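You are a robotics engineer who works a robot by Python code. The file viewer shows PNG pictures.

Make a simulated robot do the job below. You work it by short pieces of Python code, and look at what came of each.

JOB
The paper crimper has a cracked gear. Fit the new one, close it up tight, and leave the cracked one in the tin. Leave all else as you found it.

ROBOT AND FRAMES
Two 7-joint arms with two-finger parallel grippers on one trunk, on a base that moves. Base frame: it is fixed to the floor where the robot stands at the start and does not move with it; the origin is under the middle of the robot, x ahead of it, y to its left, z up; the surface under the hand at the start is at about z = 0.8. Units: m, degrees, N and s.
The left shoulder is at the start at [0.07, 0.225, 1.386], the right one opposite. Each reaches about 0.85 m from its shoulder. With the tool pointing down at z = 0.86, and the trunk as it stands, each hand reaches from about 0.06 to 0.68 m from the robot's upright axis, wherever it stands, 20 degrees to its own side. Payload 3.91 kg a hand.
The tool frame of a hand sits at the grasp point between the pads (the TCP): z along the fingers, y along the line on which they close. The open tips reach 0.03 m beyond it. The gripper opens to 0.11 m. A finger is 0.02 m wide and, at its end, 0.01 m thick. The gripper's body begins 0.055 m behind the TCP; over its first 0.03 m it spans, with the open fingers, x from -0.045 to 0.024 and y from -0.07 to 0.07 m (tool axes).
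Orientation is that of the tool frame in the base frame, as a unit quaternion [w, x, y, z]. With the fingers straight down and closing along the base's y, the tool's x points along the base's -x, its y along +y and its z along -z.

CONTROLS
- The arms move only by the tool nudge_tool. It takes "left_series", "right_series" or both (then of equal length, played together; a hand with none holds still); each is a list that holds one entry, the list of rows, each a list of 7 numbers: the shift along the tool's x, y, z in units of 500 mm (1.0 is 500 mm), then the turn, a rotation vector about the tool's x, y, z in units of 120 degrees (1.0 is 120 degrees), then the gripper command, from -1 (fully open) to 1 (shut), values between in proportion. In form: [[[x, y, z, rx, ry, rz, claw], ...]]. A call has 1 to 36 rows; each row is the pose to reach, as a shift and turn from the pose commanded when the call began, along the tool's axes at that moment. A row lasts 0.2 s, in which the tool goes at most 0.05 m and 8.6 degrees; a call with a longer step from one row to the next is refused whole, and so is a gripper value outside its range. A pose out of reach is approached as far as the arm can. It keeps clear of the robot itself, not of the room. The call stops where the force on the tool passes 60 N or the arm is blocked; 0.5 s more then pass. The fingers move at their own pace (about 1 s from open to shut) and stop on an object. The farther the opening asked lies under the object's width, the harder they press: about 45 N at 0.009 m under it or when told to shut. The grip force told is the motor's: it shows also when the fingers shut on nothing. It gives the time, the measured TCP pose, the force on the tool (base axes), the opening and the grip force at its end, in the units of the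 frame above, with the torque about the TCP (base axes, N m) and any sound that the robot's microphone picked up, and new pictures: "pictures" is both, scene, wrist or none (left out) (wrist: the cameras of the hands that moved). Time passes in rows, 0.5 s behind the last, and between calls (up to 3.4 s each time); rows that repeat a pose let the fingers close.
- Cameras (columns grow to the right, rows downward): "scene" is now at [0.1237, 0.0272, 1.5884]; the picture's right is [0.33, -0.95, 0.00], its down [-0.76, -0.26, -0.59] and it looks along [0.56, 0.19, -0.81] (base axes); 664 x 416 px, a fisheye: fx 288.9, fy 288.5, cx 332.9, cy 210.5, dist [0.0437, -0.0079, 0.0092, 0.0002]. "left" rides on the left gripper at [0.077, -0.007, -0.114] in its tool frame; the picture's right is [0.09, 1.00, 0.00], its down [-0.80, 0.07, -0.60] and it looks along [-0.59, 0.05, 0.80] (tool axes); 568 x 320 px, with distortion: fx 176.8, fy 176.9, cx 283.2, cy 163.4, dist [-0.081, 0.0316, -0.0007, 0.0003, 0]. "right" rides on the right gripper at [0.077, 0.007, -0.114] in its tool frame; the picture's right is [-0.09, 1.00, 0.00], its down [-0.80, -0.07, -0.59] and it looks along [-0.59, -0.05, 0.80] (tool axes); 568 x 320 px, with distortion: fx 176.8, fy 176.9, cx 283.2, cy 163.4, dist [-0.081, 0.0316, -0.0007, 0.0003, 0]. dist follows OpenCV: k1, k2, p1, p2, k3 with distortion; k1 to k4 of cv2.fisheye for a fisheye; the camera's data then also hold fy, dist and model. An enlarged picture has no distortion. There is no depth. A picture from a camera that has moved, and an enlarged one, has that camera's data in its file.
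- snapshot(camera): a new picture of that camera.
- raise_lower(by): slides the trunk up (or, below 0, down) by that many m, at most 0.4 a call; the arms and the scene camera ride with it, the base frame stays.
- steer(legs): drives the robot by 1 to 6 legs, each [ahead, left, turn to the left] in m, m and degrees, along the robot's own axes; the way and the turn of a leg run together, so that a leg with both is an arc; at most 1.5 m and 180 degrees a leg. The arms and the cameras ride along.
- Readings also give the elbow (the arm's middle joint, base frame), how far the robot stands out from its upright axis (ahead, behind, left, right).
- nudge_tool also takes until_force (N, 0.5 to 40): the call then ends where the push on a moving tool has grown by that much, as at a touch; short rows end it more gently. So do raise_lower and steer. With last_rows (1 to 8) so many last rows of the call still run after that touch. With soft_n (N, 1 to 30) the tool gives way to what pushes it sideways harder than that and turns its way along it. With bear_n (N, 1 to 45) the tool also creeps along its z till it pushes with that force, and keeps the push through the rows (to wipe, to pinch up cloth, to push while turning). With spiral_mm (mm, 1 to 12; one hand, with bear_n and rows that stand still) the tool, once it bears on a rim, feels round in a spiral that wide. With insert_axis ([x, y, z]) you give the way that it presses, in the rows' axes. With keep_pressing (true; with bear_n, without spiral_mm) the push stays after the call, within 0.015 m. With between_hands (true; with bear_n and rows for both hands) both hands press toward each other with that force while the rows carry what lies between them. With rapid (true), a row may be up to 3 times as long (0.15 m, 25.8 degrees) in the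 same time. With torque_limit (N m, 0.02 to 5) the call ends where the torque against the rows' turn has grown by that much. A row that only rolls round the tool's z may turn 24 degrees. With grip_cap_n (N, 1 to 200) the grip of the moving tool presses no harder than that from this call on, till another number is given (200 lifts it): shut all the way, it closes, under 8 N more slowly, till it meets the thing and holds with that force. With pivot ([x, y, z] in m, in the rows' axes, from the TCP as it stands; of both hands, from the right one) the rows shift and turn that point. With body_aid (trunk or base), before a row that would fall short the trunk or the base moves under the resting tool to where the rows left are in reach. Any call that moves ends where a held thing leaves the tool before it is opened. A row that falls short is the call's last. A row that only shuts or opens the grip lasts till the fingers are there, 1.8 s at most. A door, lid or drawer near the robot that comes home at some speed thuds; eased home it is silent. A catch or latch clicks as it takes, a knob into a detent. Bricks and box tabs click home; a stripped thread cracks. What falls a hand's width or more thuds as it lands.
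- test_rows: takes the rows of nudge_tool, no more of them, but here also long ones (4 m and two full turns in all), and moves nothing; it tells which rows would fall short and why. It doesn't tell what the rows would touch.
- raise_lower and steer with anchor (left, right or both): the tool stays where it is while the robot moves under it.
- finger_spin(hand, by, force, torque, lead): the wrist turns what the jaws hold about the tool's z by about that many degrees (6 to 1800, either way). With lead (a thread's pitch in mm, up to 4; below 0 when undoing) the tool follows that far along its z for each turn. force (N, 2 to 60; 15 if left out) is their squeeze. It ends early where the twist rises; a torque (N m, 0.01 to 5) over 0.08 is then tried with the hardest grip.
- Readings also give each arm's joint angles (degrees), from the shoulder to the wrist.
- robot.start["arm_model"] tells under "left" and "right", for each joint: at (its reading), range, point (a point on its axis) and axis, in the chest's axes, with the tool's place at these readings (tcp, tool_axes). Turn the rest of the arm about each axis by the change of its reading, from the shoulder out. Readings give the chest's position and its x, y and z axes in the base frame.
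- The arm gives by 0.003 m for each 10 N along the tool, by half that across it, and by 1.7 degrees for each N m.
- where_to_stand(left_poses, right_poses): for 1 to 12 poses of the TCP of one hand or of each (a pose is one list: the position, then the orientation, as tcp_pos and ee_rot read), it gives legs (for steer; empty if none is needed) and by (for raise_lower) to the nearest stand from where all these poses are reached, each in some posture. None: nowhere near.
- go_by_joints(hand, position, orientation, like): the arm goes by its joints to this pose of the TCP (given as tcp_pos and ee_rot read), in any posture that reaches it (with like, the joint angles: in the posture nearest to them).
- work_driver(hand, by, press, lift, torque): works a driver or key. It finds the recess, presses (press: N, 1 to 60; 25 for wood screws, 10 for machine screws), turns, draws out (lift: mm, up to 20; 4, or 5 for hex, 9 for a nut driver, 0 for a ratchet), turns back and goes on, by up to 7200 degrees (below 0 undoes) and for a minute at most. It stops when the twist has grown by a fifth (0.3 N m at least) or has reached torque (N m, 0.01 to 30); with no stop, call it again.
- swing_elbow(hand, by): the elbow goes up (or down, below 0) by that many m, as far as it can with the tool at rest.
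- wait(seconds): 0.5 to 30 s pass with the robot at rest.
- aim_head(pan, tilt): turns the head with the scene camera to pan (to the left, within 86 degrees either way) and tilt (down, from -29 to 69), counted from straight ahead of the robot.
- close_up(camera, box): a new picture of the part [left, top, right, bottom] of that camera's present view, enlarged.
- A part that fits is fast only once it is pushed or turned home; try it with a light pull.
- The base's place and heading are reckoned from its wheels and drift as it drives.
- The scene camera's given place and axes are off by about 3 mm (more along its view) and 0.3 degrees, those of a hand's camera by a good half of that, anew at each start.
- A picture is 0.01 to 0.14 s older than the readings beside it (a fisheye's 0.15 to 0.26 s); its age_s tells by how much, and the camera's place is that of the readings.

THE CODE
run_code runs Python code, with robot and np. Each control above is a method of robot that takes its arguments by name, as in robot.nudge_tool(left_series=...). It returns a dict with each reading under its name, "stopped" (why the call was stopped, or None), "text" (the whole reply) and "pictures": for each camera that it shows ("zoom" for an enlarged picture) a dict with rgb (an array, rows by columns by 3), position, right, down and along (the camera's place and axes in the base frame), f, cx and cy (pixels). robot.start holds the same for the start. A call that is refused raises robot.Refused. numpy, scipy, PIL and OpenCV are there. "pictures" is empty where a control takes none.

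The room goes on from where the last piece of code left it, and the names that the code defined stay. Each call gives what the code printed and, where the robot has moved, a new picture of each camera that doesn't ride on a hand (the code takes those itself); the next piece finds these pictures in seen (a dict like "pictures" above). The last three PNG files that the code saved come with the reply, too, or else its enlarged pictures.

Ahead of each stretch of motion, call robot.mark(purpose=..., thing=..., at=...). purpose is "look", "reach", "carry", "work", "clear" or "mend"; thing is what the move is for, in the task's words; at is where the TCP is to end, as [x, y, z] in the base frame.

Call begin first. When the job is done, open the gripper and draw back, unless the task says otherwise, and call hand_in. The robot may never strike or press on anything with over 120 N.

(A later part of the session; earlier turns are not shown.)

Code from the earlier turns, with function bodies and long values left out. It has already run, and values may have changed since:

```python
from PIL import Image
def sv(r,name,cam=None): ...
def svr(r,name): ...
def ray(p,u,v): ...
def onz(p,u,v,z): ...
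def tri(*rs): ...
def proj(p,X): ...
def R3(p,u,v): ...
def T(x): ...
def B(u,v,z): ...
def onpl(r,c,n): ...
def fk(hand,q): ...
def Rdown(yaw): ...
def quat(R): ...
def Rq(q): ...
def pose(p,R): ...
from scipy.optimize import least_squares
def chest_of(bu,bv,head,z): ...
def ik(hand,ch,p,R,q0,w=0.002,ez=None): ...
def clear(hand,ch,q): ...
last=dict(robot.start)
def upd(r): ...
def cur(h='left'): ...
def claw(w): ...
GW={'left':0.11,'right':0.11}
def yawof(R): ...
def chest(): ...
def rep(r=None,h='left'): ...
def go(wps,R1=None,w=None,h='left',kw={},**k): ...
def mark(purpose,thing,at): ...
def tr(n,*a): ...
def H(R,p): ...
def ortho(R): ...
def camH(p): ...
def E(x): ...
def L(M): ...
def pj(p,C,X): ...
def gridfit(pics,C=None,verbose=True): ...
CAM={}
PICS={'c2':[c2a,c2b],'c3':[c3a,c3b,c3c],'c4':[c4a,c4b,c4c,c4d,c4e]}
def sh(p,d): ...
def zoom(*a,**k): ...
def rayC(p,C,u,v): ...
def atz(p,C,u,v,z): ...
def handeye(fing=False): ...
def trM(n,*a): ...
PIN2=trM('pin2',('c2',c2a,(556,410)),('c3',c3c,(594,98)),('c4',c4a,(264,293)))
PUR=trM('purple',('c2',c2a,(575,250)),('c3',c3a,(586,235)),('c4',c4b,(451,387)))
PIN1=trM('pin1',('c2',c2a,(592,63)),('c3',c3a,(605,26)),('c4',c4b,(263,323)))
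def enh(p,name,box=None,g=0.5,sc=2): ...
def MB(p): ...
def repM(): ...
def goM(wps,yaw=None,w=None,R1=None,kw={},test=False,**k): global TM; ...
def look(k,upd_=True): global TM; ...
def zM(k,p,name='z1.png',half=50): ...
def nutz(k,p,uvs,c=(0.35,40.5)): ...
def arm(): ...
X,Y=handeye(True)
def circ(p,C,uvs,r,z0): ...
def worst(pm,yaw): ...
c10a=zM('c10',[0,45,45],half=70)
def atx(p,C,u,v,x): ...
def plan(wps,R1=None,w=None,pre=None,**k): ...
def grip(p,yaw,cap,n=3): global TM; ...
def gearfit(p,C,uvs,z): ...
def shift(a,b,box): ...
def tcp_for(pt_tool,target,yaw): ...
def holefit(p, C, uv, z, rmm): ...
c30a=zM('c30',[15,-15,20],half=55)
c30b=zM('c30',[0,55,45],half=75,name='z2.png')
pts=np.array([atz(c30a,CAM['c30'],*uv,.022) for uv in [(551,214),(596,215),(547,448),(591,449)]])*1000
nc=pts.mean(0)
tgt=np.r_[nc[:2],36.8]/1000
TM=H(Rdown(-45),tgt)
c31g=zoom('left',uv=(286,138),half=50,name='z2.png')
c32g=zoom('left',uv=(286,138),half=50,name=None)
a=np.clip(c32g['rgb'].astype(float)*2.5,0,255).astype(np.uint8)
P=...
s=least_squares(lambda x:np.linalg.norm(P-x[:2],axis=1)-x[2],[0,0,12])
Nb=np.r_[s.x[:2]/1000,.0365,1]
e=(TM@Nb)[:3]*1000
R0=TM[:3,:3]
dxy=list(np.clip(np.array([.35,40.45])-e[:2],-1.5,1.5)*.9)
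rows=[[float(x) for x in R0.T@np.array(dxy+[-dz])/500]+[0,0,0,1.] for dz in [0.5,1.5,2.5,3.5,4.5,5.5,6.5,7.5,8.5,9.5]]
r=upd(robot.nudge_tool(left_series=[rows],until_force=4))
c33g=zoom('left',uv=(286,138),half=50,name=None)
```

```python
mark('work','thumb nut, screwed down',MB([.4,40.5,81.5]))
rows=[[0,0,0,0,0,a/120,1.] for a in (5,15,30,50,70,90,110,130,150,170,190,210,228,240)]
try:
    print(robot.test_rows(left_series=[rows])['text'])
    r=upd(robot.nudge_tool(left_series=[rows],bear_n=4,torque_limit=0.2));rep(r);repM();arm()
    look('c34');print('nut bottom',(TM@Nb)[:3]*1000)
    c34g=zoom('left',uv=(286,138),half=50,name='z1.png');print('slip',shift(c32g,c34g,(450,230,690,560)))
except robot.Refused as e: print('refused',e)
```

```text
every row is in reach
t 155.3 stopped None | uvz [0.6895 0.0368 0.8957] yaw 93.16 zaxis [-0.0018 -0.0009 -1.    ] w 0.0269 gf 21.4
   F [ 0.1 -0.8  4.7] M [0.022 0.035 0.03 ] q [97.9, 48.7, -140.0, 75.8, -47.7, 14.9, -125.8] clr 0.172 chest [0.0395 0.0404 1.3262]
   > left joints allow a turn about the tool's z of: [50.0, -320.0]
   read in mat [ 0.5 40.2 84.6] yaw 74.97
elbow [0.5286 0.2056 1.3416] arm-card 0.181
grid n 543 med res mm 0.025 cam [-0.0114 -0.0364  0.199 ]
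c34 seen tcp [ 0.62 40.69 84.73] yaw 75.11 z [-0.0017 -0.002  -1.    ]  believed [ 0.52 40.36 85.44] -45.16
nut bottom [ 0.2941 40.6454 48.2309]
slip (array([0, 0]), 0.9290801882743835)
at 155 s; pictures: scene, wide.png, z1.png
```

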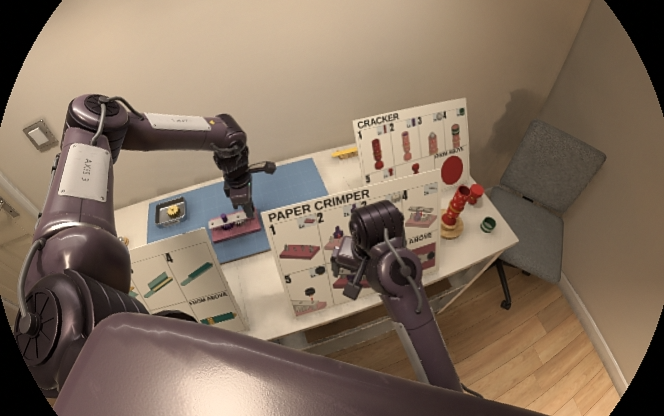

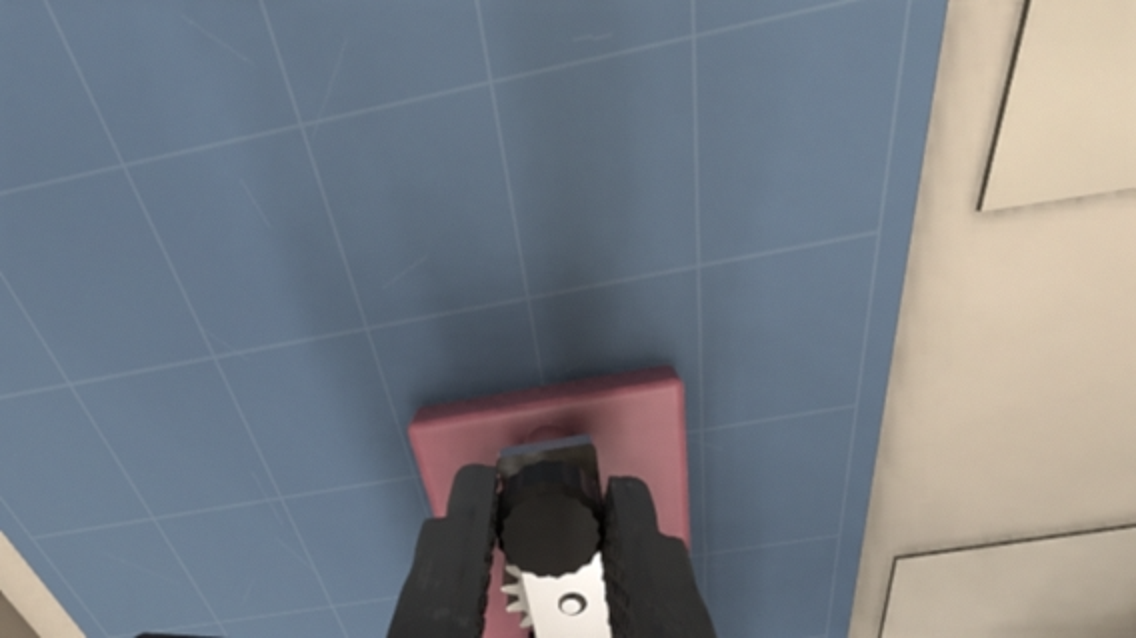

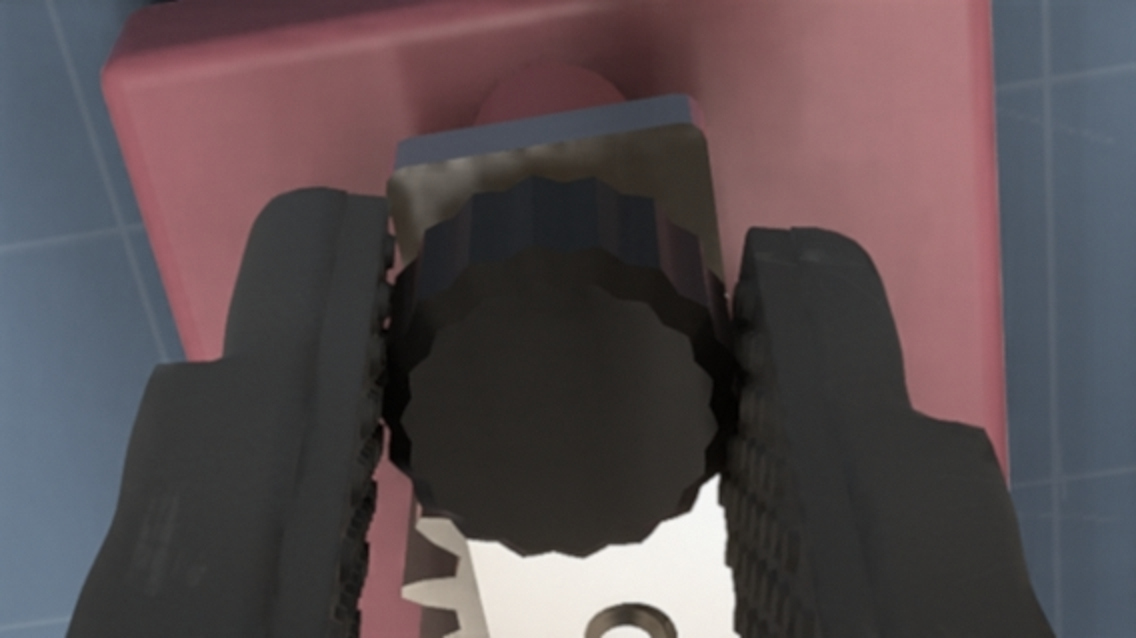

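```python
def ramp(A,v=23):
    for n in range(2,36):
        wt=np.minimum(1,np.minimum(np.arange(1,n+1),np.arange(n,0,-1))/2.5);s=wt/wt.sum()*abs(A)
        if s.max()<=v: return np.cumsum(s)*np.sign(A)
def windback(A,lift=1.2):
    rows=[[0,0,-lift/500,0,0,0,claw(.037)]]*2
    rows+=[[0,0,-lift/500,0,0,float(a)/120,claw(.037)] for a in ramp(-A)]
    rows=[[0,0,0,0,0,0,claw(.037)]]+rows[2:]
    rows+=[rows[-1][:6]+[1.]]*2
    r=upd(robot.nudge_tool(left_series=[rows]));rep(r);return r
def stroke(A,v=20,bear=4,tl=.15):
    rows=[[0,0,0,0,0,float(a)/120,1.] for a in ramp(A,v)]
    r=upd(robot.nudge_tool(left_series=[rows],bear_n=bear,torque_limit=tl));rep(r);return r
def nutstate(k,name=None):
    look(k);g=zoom('left',uv=(286,138),half=50,name=name);s=shift(c32g,g,(450,170,690,565))
    o,d=rayC(g,CAM[k],*(pj(c32g,X,np.r_[Nb[:2],.0145])[0][0]+s[0]))
    t=((np.array([.00035,.04048])-o[:2])@d[:2])/(d[:2]@d[:2]);print('  nut top',((o+t*d)*1000).round(2),s);return g,(o+t*d)[2]*1000
nutstate('c34')
for i in range(2):
    r=windback(280)
    if r['stopped'] or not .025<last['left_grip_width']<.029: break
    r=stroke(280);arm()
    g,zz=nutstate('c%d'%(35+i),'z1.png')
    if r['stopped']: break
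```

```text
grid n 543 med res mm 0.025 cam [-0.0113 -0.0364  0.199 ]
c34 seen tcp [ 0.62 40.68 84.74] yaw 75.11 z [-0.0017 -0.0019 -1.    ]  believed [ 0.62 40.69 84.73] 75.11
  nut top [ 0.31 40.49 70.57] (array([0, 0]), 0.7216382026672363)
t 161.5 stopped None | uvz [0.6899 0.0369 0.8946] yaw 12.86 zaxis [ 0.003  -0.0048 -1.    ] w 0.0268 gf 26.4
   F [ 1.8 -2.8  0.4] M [ 0.082 -0.039 -0.01 ] q [62.4, 56.2, -78.5, 69.0, -73.0, -9.8, 133.2] clr 0.160 chest [0.041  0.0409 1.3258]
   > left_mean force: [0.59, -0.73, 0.11]
   > right_mean force: [0.22, -0.13, -0.32]
   > left joints allow a turn about the tool's z of: [330.0, -40.0]
t 165.1 stopped None | uvz [0.689  0.0374 0.8937] yaw 92.84 zaxis [ 0.0045  0.0001 -1.    ] w 0.0268 gf 26.4
   F [-0.3 -1.7  2.6] M [ 0.044 -0.057  0.03 ] q [85.5, 54.2, -117.2, 73.0, -59.4, 5.7, -135.6] clr 0.171 chest [0.0397 0.0414 1.326 ]
   > left joints allow a turn about the tool's z of: [50.0, -320.0]
elbow [0.5282 0.2322 1.3023] arm-card 0.182
grid n 541 med res mm 0.024 cam [-0.0124 -0.0364  0.1974]
c35 seen tcp [ 0.6  40.84 83.3 ] yaw 74.78 z [ 0.0038 -0.0001 -1.    ]  believed [ 0.62 40.68 84.74] 75.11
  nut top [ 0.33 40.48 69.89] (array([0, 3]), 0.6976956725120544)
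t 170.1 stopped None | uvz [0.6896 0.0383 0.8928] yaw 13.21 zaxis [ 0.0039 -0.0009 -1.    ] w 0.0268 gf 26.1
   F [-0.8 -1.1 -0.2] M [-0.016 -0.047  0.04 ] q [57.3, 55.2, -69.8, 67.6, -75.6, -13.9, 131.0] clr 0.152 chest [0.042  0.0406 1.3259]
   > left_mean force: [0.68, -0.52, 0.86]
   > right_mean force: [-0.22, -0.23, 0.26]
   > left joints allow a turn about the tool's z of: [330.0, -40.0]
t 173.7 stopped None | uvz [0.6895 0.0366 0.8937] yaw 92.92 zaxis [ 0.0026  0.0036 -1.    ] w 0.0268 gf 27.0
   F [-1.5  0.3  2.5] M [ 0.015 -0.079  0.02 ] q [80.0, 55.1, -108.0, 71.5, -63.2, 2.3, -138.7] clr 0.171 chest [0.0388 0.0418 1.3257]
   > left joints allow a turn about the tool's z of: [50.0, -330.0]
elbow [0.5241 0.2335 1.2848] arm-card 0.177
grid n 542 med res mm 0.023 cam [-0.0118 -0.0364  0.1963]
c36 seen tcp [ 0.75 41.13 82.33] yaw 74.98 z [ 0.0016  0.0016 -1.    ]  believed [ 0.6  40.84 83.3 ] 74.78
  nut top [ 0.4  40.47 69.15] (array([0, 1]), 0.6845768094062805)
at 174 s; pictures: scene, wide.png, z1.png
```

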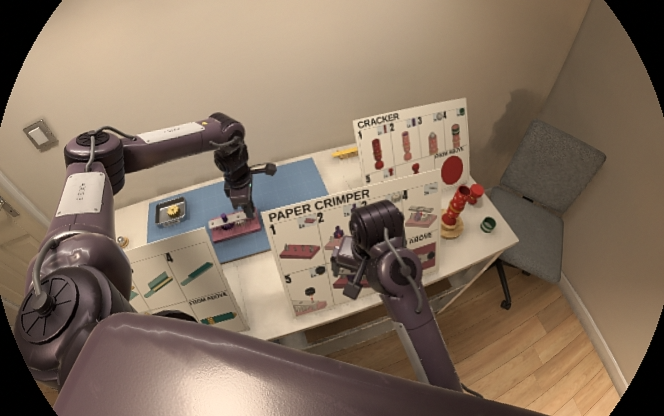

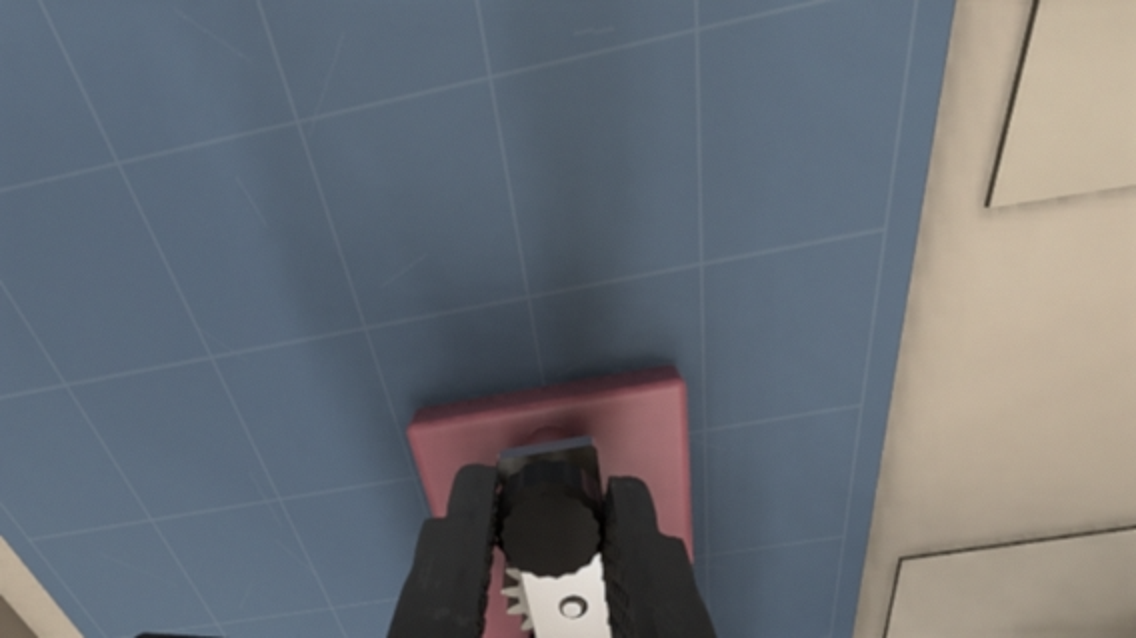

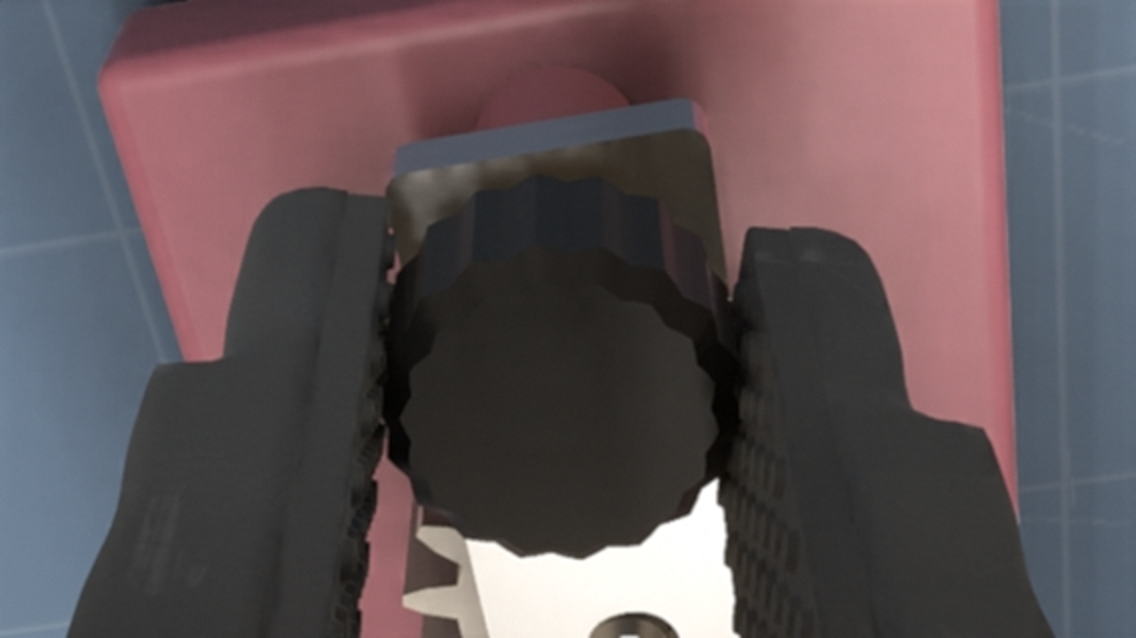

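```python
for i in range(2):
    r=windback(280,lift=1.0)
    if r['stopped'] or not .025<last['left_grip_width']<.029: break
    r=stroke(280,v=20 if i==0 else 16);arm()
    g,zz=nutstate('c%d'%(37+i),'z1.png')
    if r['stopped']: break
```

```text
t 179.0 stopped None | uvz [0.6896 0.0363 0.892 ] yaw 13.10 zaxis [ 0.0035 -0.0028 -1.    ] w 0.0269 gf 26.8
   F [-1.8 -0.6  0.3] M [ 0.034 -0.054  0.01 ] q [52.9, 53.9, -62.0, 66.2, -77.8, -17.8, 128.7] clr 0.141 chest [0.0391 0.0415 1.3256]
   > left_mean force: [-1.74, -1.03, -0.08]
   > right_mean force: [0.31, -0.37, 0.26]
   > left joints allow a turn about the tool's z of: [330.0, -50.0]
t 182.6 stopped None | uvz [0.6888 0.0375 0.8919] yaw 93.32 zaxis [ 0.0017  0.0054 -1.    ] w 0.0269 gf 26.3
   F [-3.   1.5  3.5] M [-0.    -0.032  0.01 ] q [75.4, 55.4, -100.5, 70.3, -66.0, -0.7, -140.7] clr 0.171 chest [0.039  0.0419 1.3255]
   > left joints allow a turn about the tool's z of: [50.0, -330.0]
elbow [0.521  0.2374 1.2728] arm-card 0.173
grid n 536 med res mm 0.025 cam [-0.0114 -0.0366  0.1948]
c37 seen tcp [ 0.88 41.09 80.95] yaw 75.09 z [ 0.0005  0.0035 -1.    ]  believed [ 0.75 41.13 82.33] 74.98
  nut top [ 0.52 40.45 68.35] (array([0, 5]), 0.6613225340843201)
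t 188.2 stopped None | uvz [0.6897 0.0363 0.8901] yaw 13.33 zaxis [ 0.  0. -1.] w 0.0267 gf 21.8
   F [-0.8  0.9  0.5] M [-0.051 -0.056 -0.03 ] q [51.7, 53.0, -59.4, 65.2, -78.8, -19.2, 127.9] clr 0.136 chest [0.0404 0.0416 1.3246]
   > left_mean force: [-0.41, 0.66, 0.31]
   > right_mean force: [-0.43, 0.09, 0.42]
   > left joints allow a turn about the tool's z of: [330.0, -50.0]
t 192.6 stopped None | uvz [0.6901 0.0384 0.8905] yaw 93.32 zaxis [ 0.0008  0.0027 -1.    ] w 0.0267 gf 21.6
   F [-3.4  3.   4.2] M [-0.057 -0.044  0.   ] q [73.9, 55.5, -98.3, 69.7, -66.7, -1.4, -141.6] clr 0.171 chest [0.041  0.0412 1.3235]
   > left joints allow a turn about the tool's z of: [30.0, -330.0]
elbow [0.521  0.2391 1.2695] arm-card 0.171
grid n 531 med res mm 0.024 cam [-0.0107 -0.0357  0.1934]
c38 seen tcp [ 1.25 41.88 79.35] yaw 75.23 z [-0.0006  0.0018 -1.    ]  believed [ 0.88 41.09 80.95] 75.09
  nut top [ 0.68 40.43 67.78] (array([1, 3]), 0.655950129032135)
at 193 s; pictures: scene, wide.png, z1.png
```

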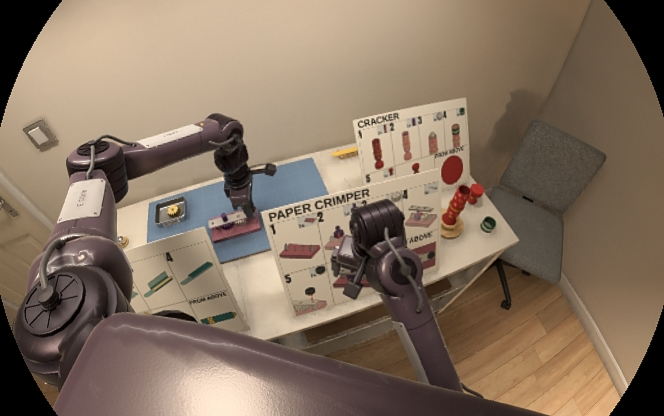

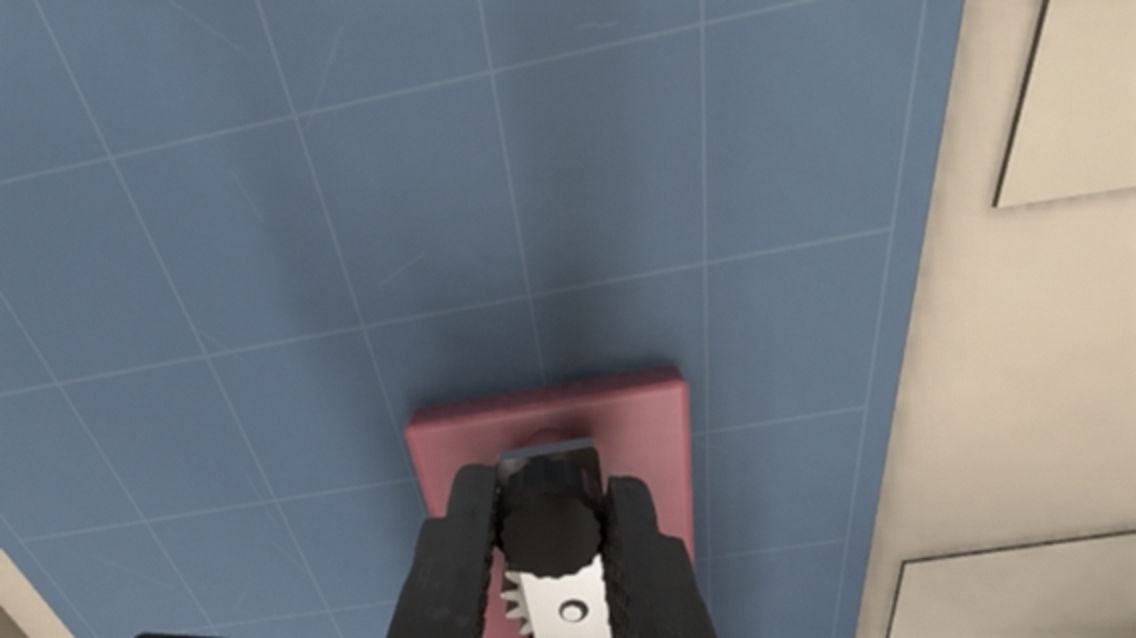

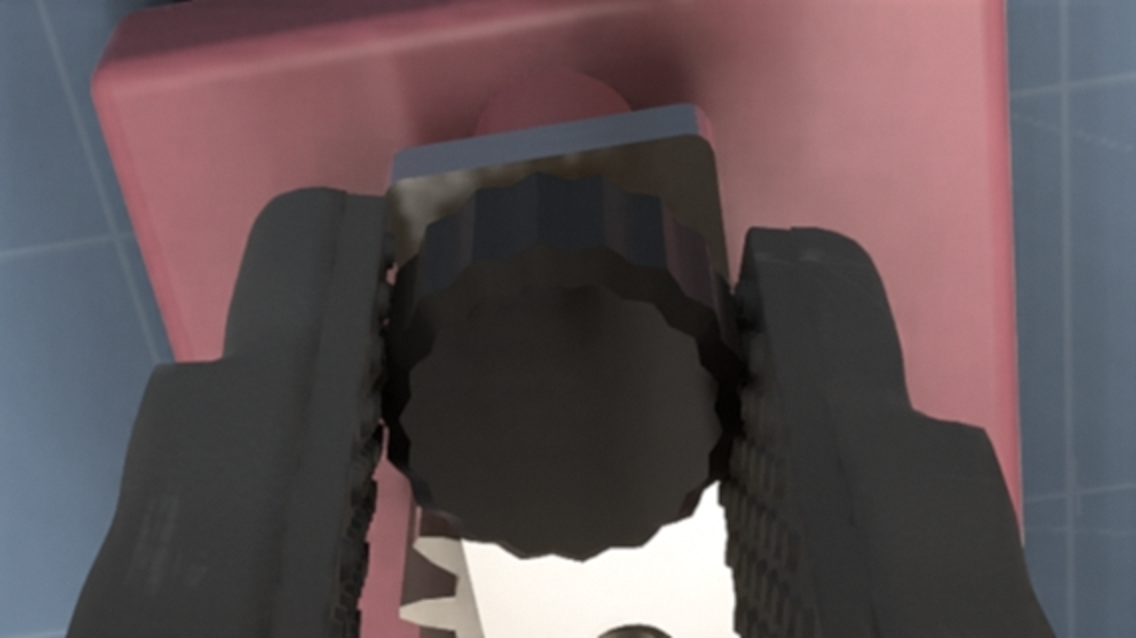

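```python
R0=TM[:3,:3];sft=[float(x) for x in R0.T@np.array([-1.2,-.7,2.6])/500]
rows=[[0,0,0,0,0,0,claw(.037)]]
an=ramp(-220)
rows+=[sft+[0,0,-5/120,claw(.037)]]+[sft+[0,0,float(a)/120,claw(.037)] for a in an[1:]]
rows+=[rows[-1][:6]+[1.]]*2
r=upd(robot.nudge_tool(left_series=[rows],grip_cap_n=40));rep(r)
g0,zz=nutstate('c39','z2.png')
r=stroke(170,v=6,bear=8,tl=.15);arm()
g1,zz=nutstate('c40','z1.png')
print([pj(PICS['c40'][0],CAM['c40'],x)[0] for x in (PIN1,PUR,PIN2)])
```

```text
t 197.9 stopped None | uvz [0.6895 0.0359 0.8913] yaw -46.77 zaxis [ 0.0028  0.0001 -1.    ] w 0.0265 gf 40.0
   F [ 2.7  0.4 -0.5] M [ 0.012 -0.057 -0.02 ] q [53.1, 53.8, -62.2, 66.5, -78.0, -17.9, 69.3] clr 0.140 chest [0.0408 0.0417 1.3241]
   > left_mean force: [1.76, 1.27, 0.56]
   > right_mean force: [0.01, -0.1, -0.05]
   > left joints allow a turn about the tool's z of: [250.0, -110.0]
grid n 477 med res mm 0.023 cam [-0.0396  0.1065  0.195 ]
c39 seen tcp [ 1.02 39.67 80.75] yaw -64.89 z [ 0.0018  0.0023 -1.    ]  believed [ 1.25 41.88 79.35] 75.23
  nut top [ 0.93 40.84 67.66] (array([ 3, -2]), 0.7729606628417969)
t 201.9 stopped stopped in row 17 (left hand): the torque grew by the amount asked; the commanded pose is now the measured one | uvz [0.6883 0.0364 0.8917] yaw -138.27 zaxis [ 0.  0. -1.] w 0.0265 gf 40.2
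   F [-0.1  1.2  0.2] M [ 0.152 -0.02  -0.14 ] q [60.0, 55.3, -74.5, 67.8, -74.4, -11.8, -19.2] clr 0.153 chest [0.041  0.043  1.3238]
   > left joints allow a turn about the tool's z of: [160.0, -200.0]
   > stopped in row 17 (left hand): the torque grew by the amount asked; the commanded pose is now the measured one
elbow [0.5105 0.2488 1.2369] arm-card 0.153
grid n 593 med res mm 0.017 cam [0.068  0.0786 0.1947]
c40 seen tcp [-0.09 40.16 80.47] yaw -156.49 z [ 0.0008  0.0009 -1.    ]  believed [ 1.02 39.67 80.75] -64.89
  nut top [ 0.51 40.2  66.82] (array([0, 0]), 0.6793909072875977)
[array([[ 47.6974, 256.9245]]), array([[204.5548, 377.6794]]), array([[408.8609, 429.6795]])]
at 202 s; pictures: scene, z2.png, wide.png, z1.png
```

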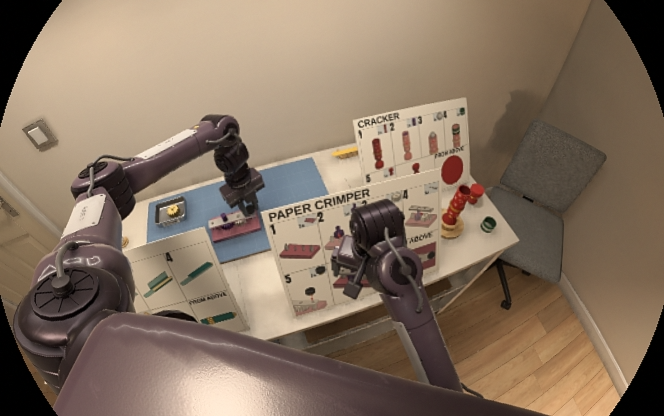

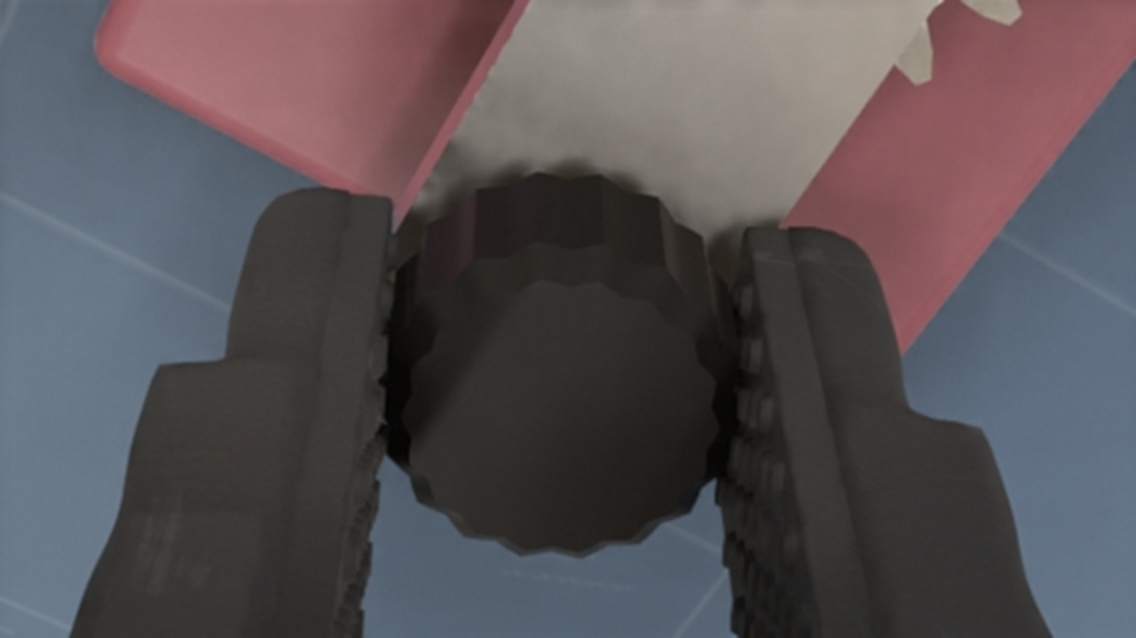

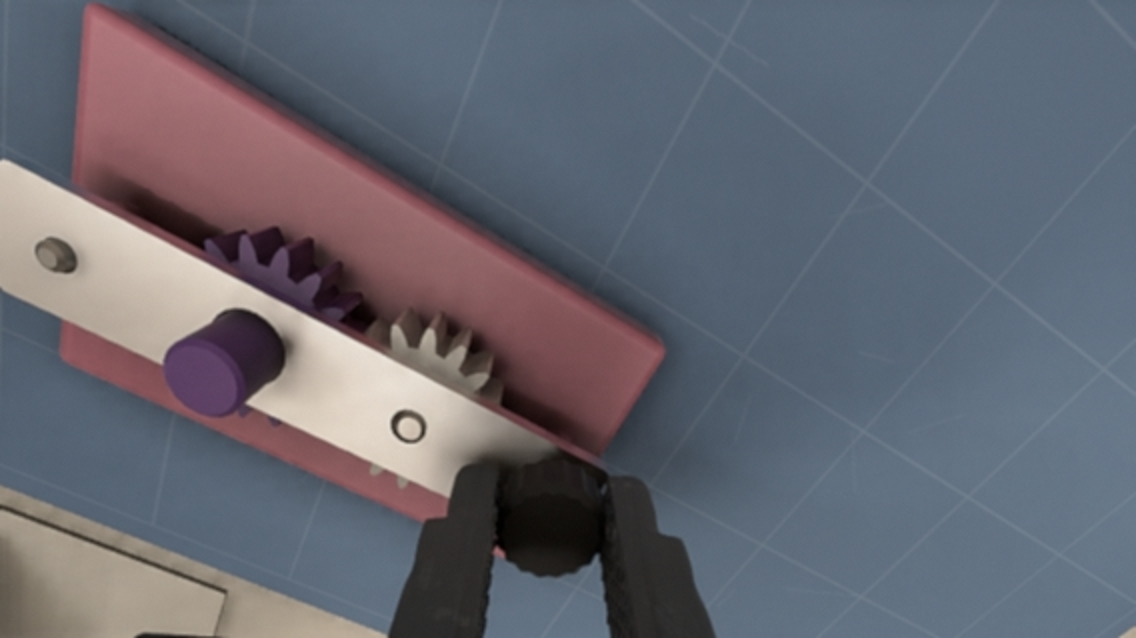

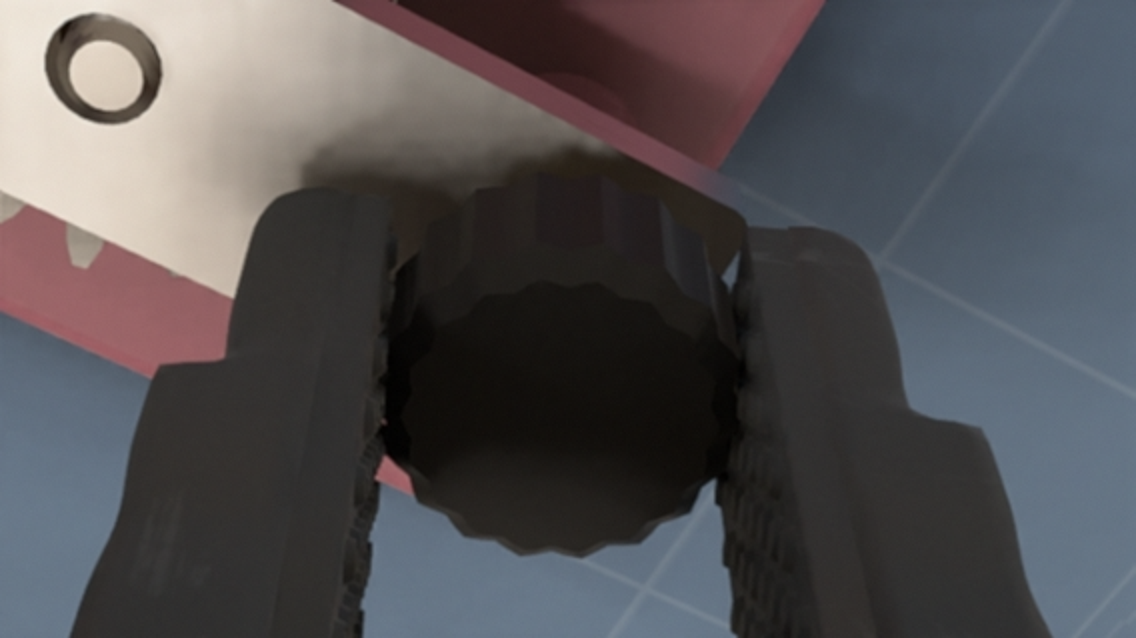

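```python
rows=[[0,0,0,0,0,float(a)/120,1.] for a in np.arange(.5,4.01,.5)]
r=upd(robot.nudge_tool(left_series=[rows],bear_n=8,torque_limit=.45));rep(r)
g2,zz=nutstate('c41','z1.png')
print([pj(PICS['c41'][0],CAM['c41'],x)[0] for x in (PIN1,PUR,PIN2)],shift(g1,g2,(470,270,670,320)),shift(g1,g2,(470,520,670,565)))
```

```text
t 204.8 stopped None | uvz [0.6884 0.0363 0.8917] yaw -141.83 zaxis [-0.002  0.002 -1.   ] w 0.0265 gf 40.0
   F [-1.6  2.4  9.6] M [0.346 0.114 0.25 ] q [60.3, 54.9, -75.0, 67.0, -74.3, -11.4, -22.9] clr 0.154 chest [0.039  0.0417 1.3248]
   > left joints allow a turn about the tool's z of: [160.0, -200.0]
grid n 609 med res mm 0.018 cam [0.0703 0.0744 0.1946]
c41 seen tcp [-0.06 40.16 80.45] yaw -159.85 z [-0.0002  0.0014 -1.    ]  believed [-0.09 40.16 80.47] -156.49
  nut top [ 0.5  40.17 66.76] (array([0, 0]), 0.6789475679397583)
[array([[ 46.9114, 289.8369]]), array([[200.8411, 398.2183]]), array([[405.6807, 437.6923]])] (array([0, 0]), 0.9693502187728882) (array([0, 0]), 0.9843434691429138)
at 205 s; pictures: scene, wide.png, z1.png
```

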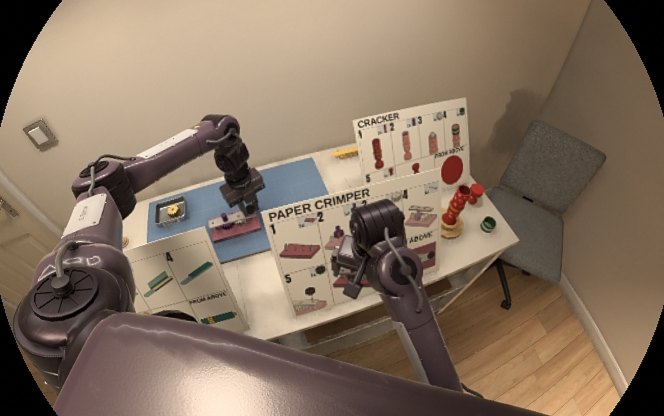

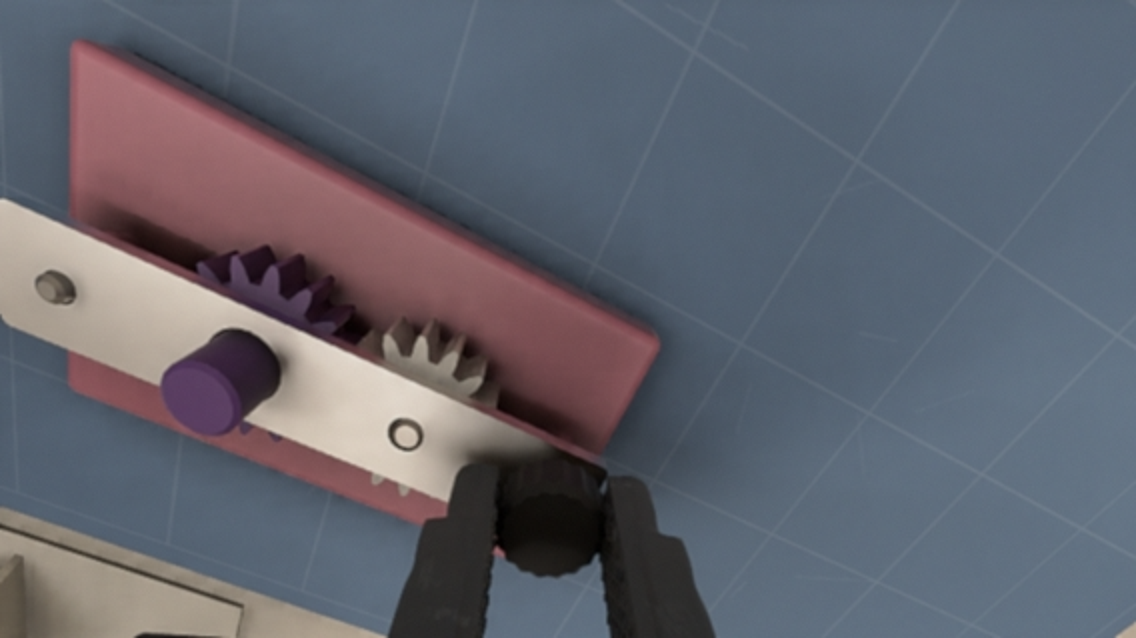

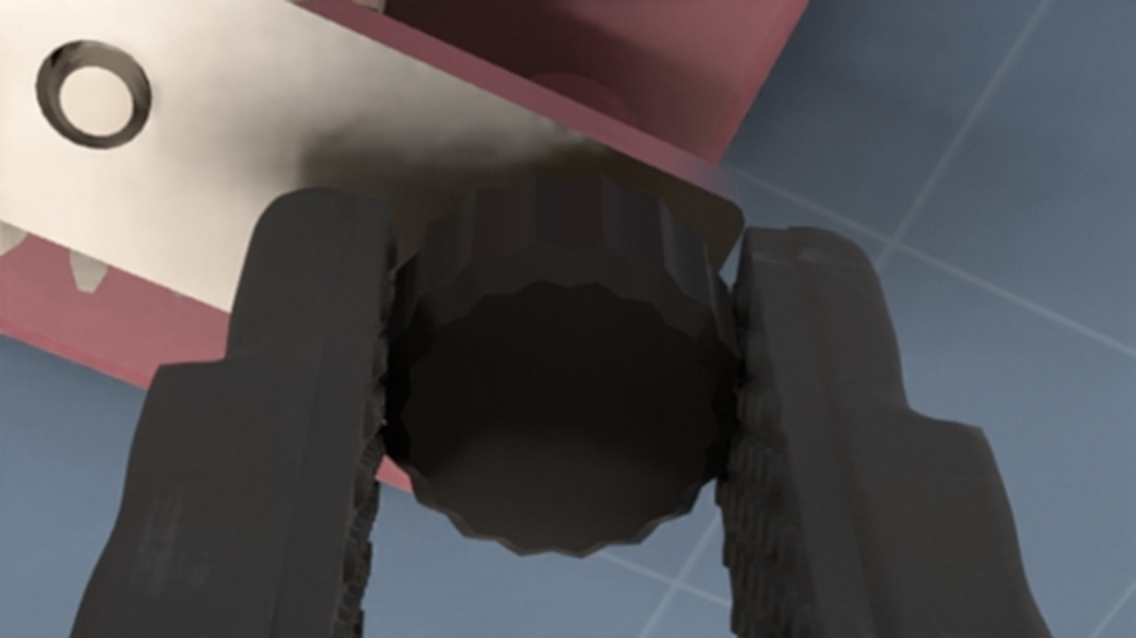

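```python
rows=[[0,0,0,0,0,float(a)/120,1.] for a in np.arange(.75,7.6,.75)]
r=upd(robot.nudge_tool(left_series=[rows],bear_n=8,torque_limit=.16));rep(r)
g3,zz=nutstate('c42','z1.png')
print([pj(PICS['c42'][0],CAM['c42'],x)[0] for x in (PIN1,PUR,PIN2)],shift(g1,g3,(470,270,670,320)),shift(g1,g3,(470,520,670,565)))
```

```text
t 207.8 stopped None | uvz [0.6884 0.0363 0.8917] yaw -148.90 zaxis [-0.0018  0.0041 -1.    ] w 0.0265 gf 40.5
   F [-1.4  4.2  8.1] M [-0.243 -0.308  0.25 ] q [60.9, 54.9, -76.0, 67.2, -74.2, -11.1, -29.7] clr 0.155 chest [0.0393 0.0416 1.3248]
   > left joints allow a turn about the tool's z of: [150.0, -210.0]
grid n 639 med res mm 0.018 cam [0.0739 0.0652 0.1947]
c42 seen tcp [-0.12 40.18 80.42] yaw -167.01 z [ 0.0006  0.0038 -1.    ]  believed [-0.06 40.16 80.45] -159.85
  nut top [ 0.46 40.15 66.75] (array([0, 0]), 0.7059141993522644)
[array([[ 52.765 , 356.2103]]), array([[198.2799, 440.4421]]), array([[401.0948, 454.8849]])] (array([-1,  0]), 0.9580231308937073) (array([1, 0]), 0.9780889749526978)
at 208 s; pictures: scene, wide.png, z1.png
```

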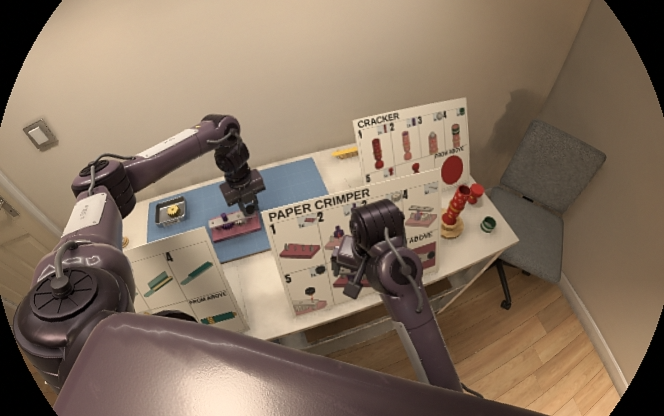

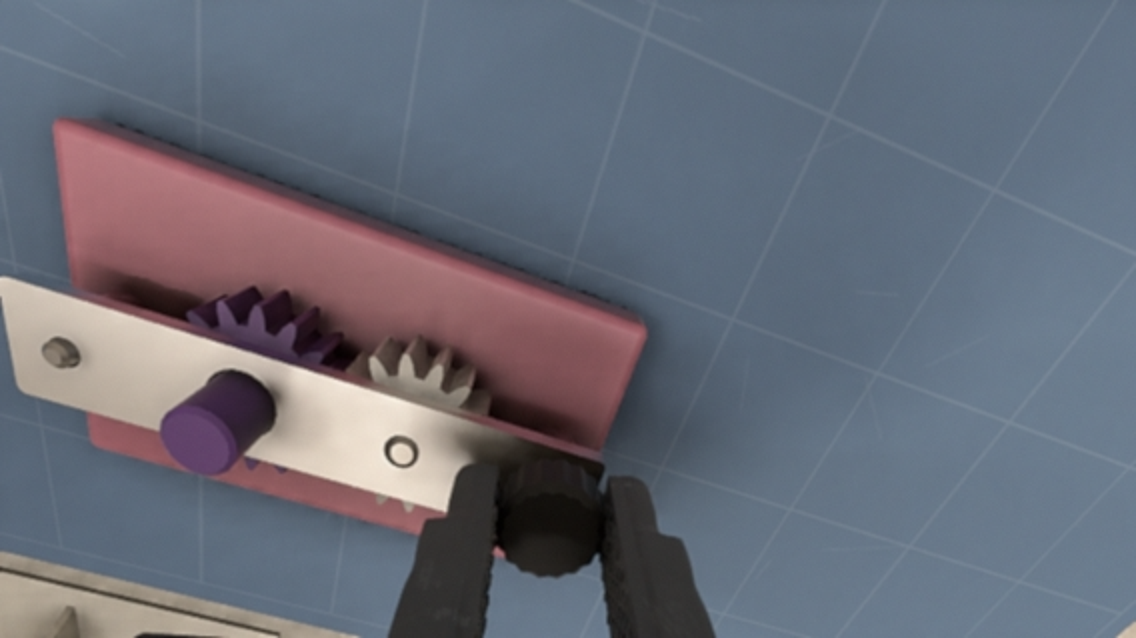

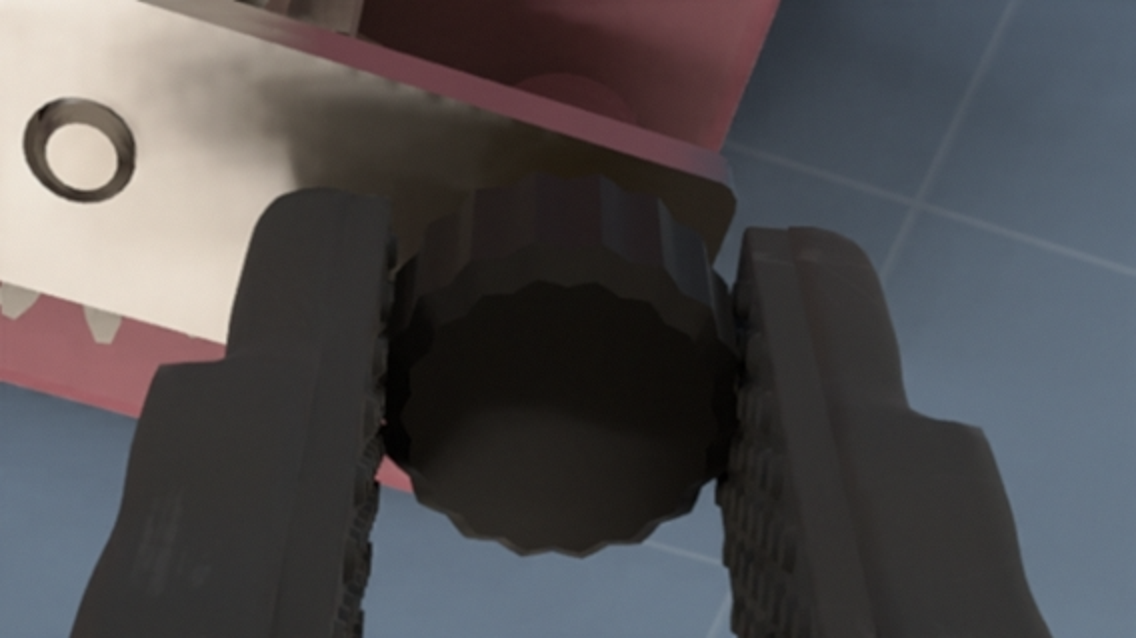

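```python
mark('clear','paper crimper',MB([-20,40,310]))
r=upd(robot.nudge_tool(left_series=[[[0,0,0,0,0,0,claw(.042)]]],grip_cap_n=200));GW['left']=.042;rep(r)
g4,zz=nutstate('c43','z1.png');print(shift(g3,g4,(470,270,670,320)),shift(g3,g4,(470,520,670,565)))
rows=goM([[0,40.3,160],[-20,40,310]],w=.11,wspan=.15,step=.04,test=True)
r=goM([[0,40.3,160],[-20,40,310]],w=.11,wspan=.15,step=.04);arm()
look('c44');f1=zM('c44',[0,100,45],half=70,name='z1.png')
f2=zoom('scene',X=MB([0,100,40]),name='z2.png',scale=2)
f3=zoom('scene',X=MB([60,200,20]),name='z3.png',scale=1,half=75)
```

```text
t 209.5 stopped None | uvz [0.689  0.0356 0.8915] yaw -149.04 zaxis [-0.0039  0.0022 -1.    ] w 0.0416 gf 0.1
   F [-0.5 -0.3  0.5] M [-0.007 -0.019 -0.02 ] q [60.9, 55.2, -76.0, 67.9, -74.2, -11.2, -29.4] clr 0.154 chest [0.0393 0.0403 1.324 ]
   > left_mean force: [0.04, 0.95, 0.25]
   > right_mean force: [-0.01, 0.06, 0.16]
   > left joints allow a turn about the tool's z of: [150.0, -210.0]
grid n 636 med res mm 0.019 cam [0.0734 0.0641 0.1944]
c43 seen tcp [-0.91 39.37 80.31] yaw -167.17 z [-0.0018  0.0041 -1.    ]  believed [-0.12 40.18 80.42] -167.01
  nut top [ 0.48 40.1  66.9 ] (array([ -6, -10]), 0.7044286727905273)
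(array([ -6, -12]), 0.9705827832221985) (array([ -6, -10]), 0.9921087622642517)
8 every row is in reach
t 211.5 stopped None | uvz [0.6692 0.0381 1.1163] yaw -149.62 zaxis [ 0.0039 -0.0023 -1.    ] w 0.1101 gf 0.1
   F [0.6 0.1 0.2] M [-0.026 -0.044  0.01 ] q [123.8, 60.7, -126.0, 90.9, -83.7, 15.3, -13.0] clr 0.160 chest [0.0389 0.0404 1.3239]
   > left joints allow a turn about the tool's z of: [160.0, -180.0]
   read in mat [-19.8  41.1 305.2] yaw -167.81
elbow [0.5027 0.2774 1.4021] arm-card 0.328
grid n 938 med res mm 0.033 cam [0.054  0.0666 0.4202]
c44 seen tcp [-19.75  41.91 305.7 ] yaw -167.76 z [ 0.0059 -0.0018 -1.    ]  believed [-20.  40. 310.] -167.17
at 211 s; pictures: scene, z1.png, z2.png, z3.png
```

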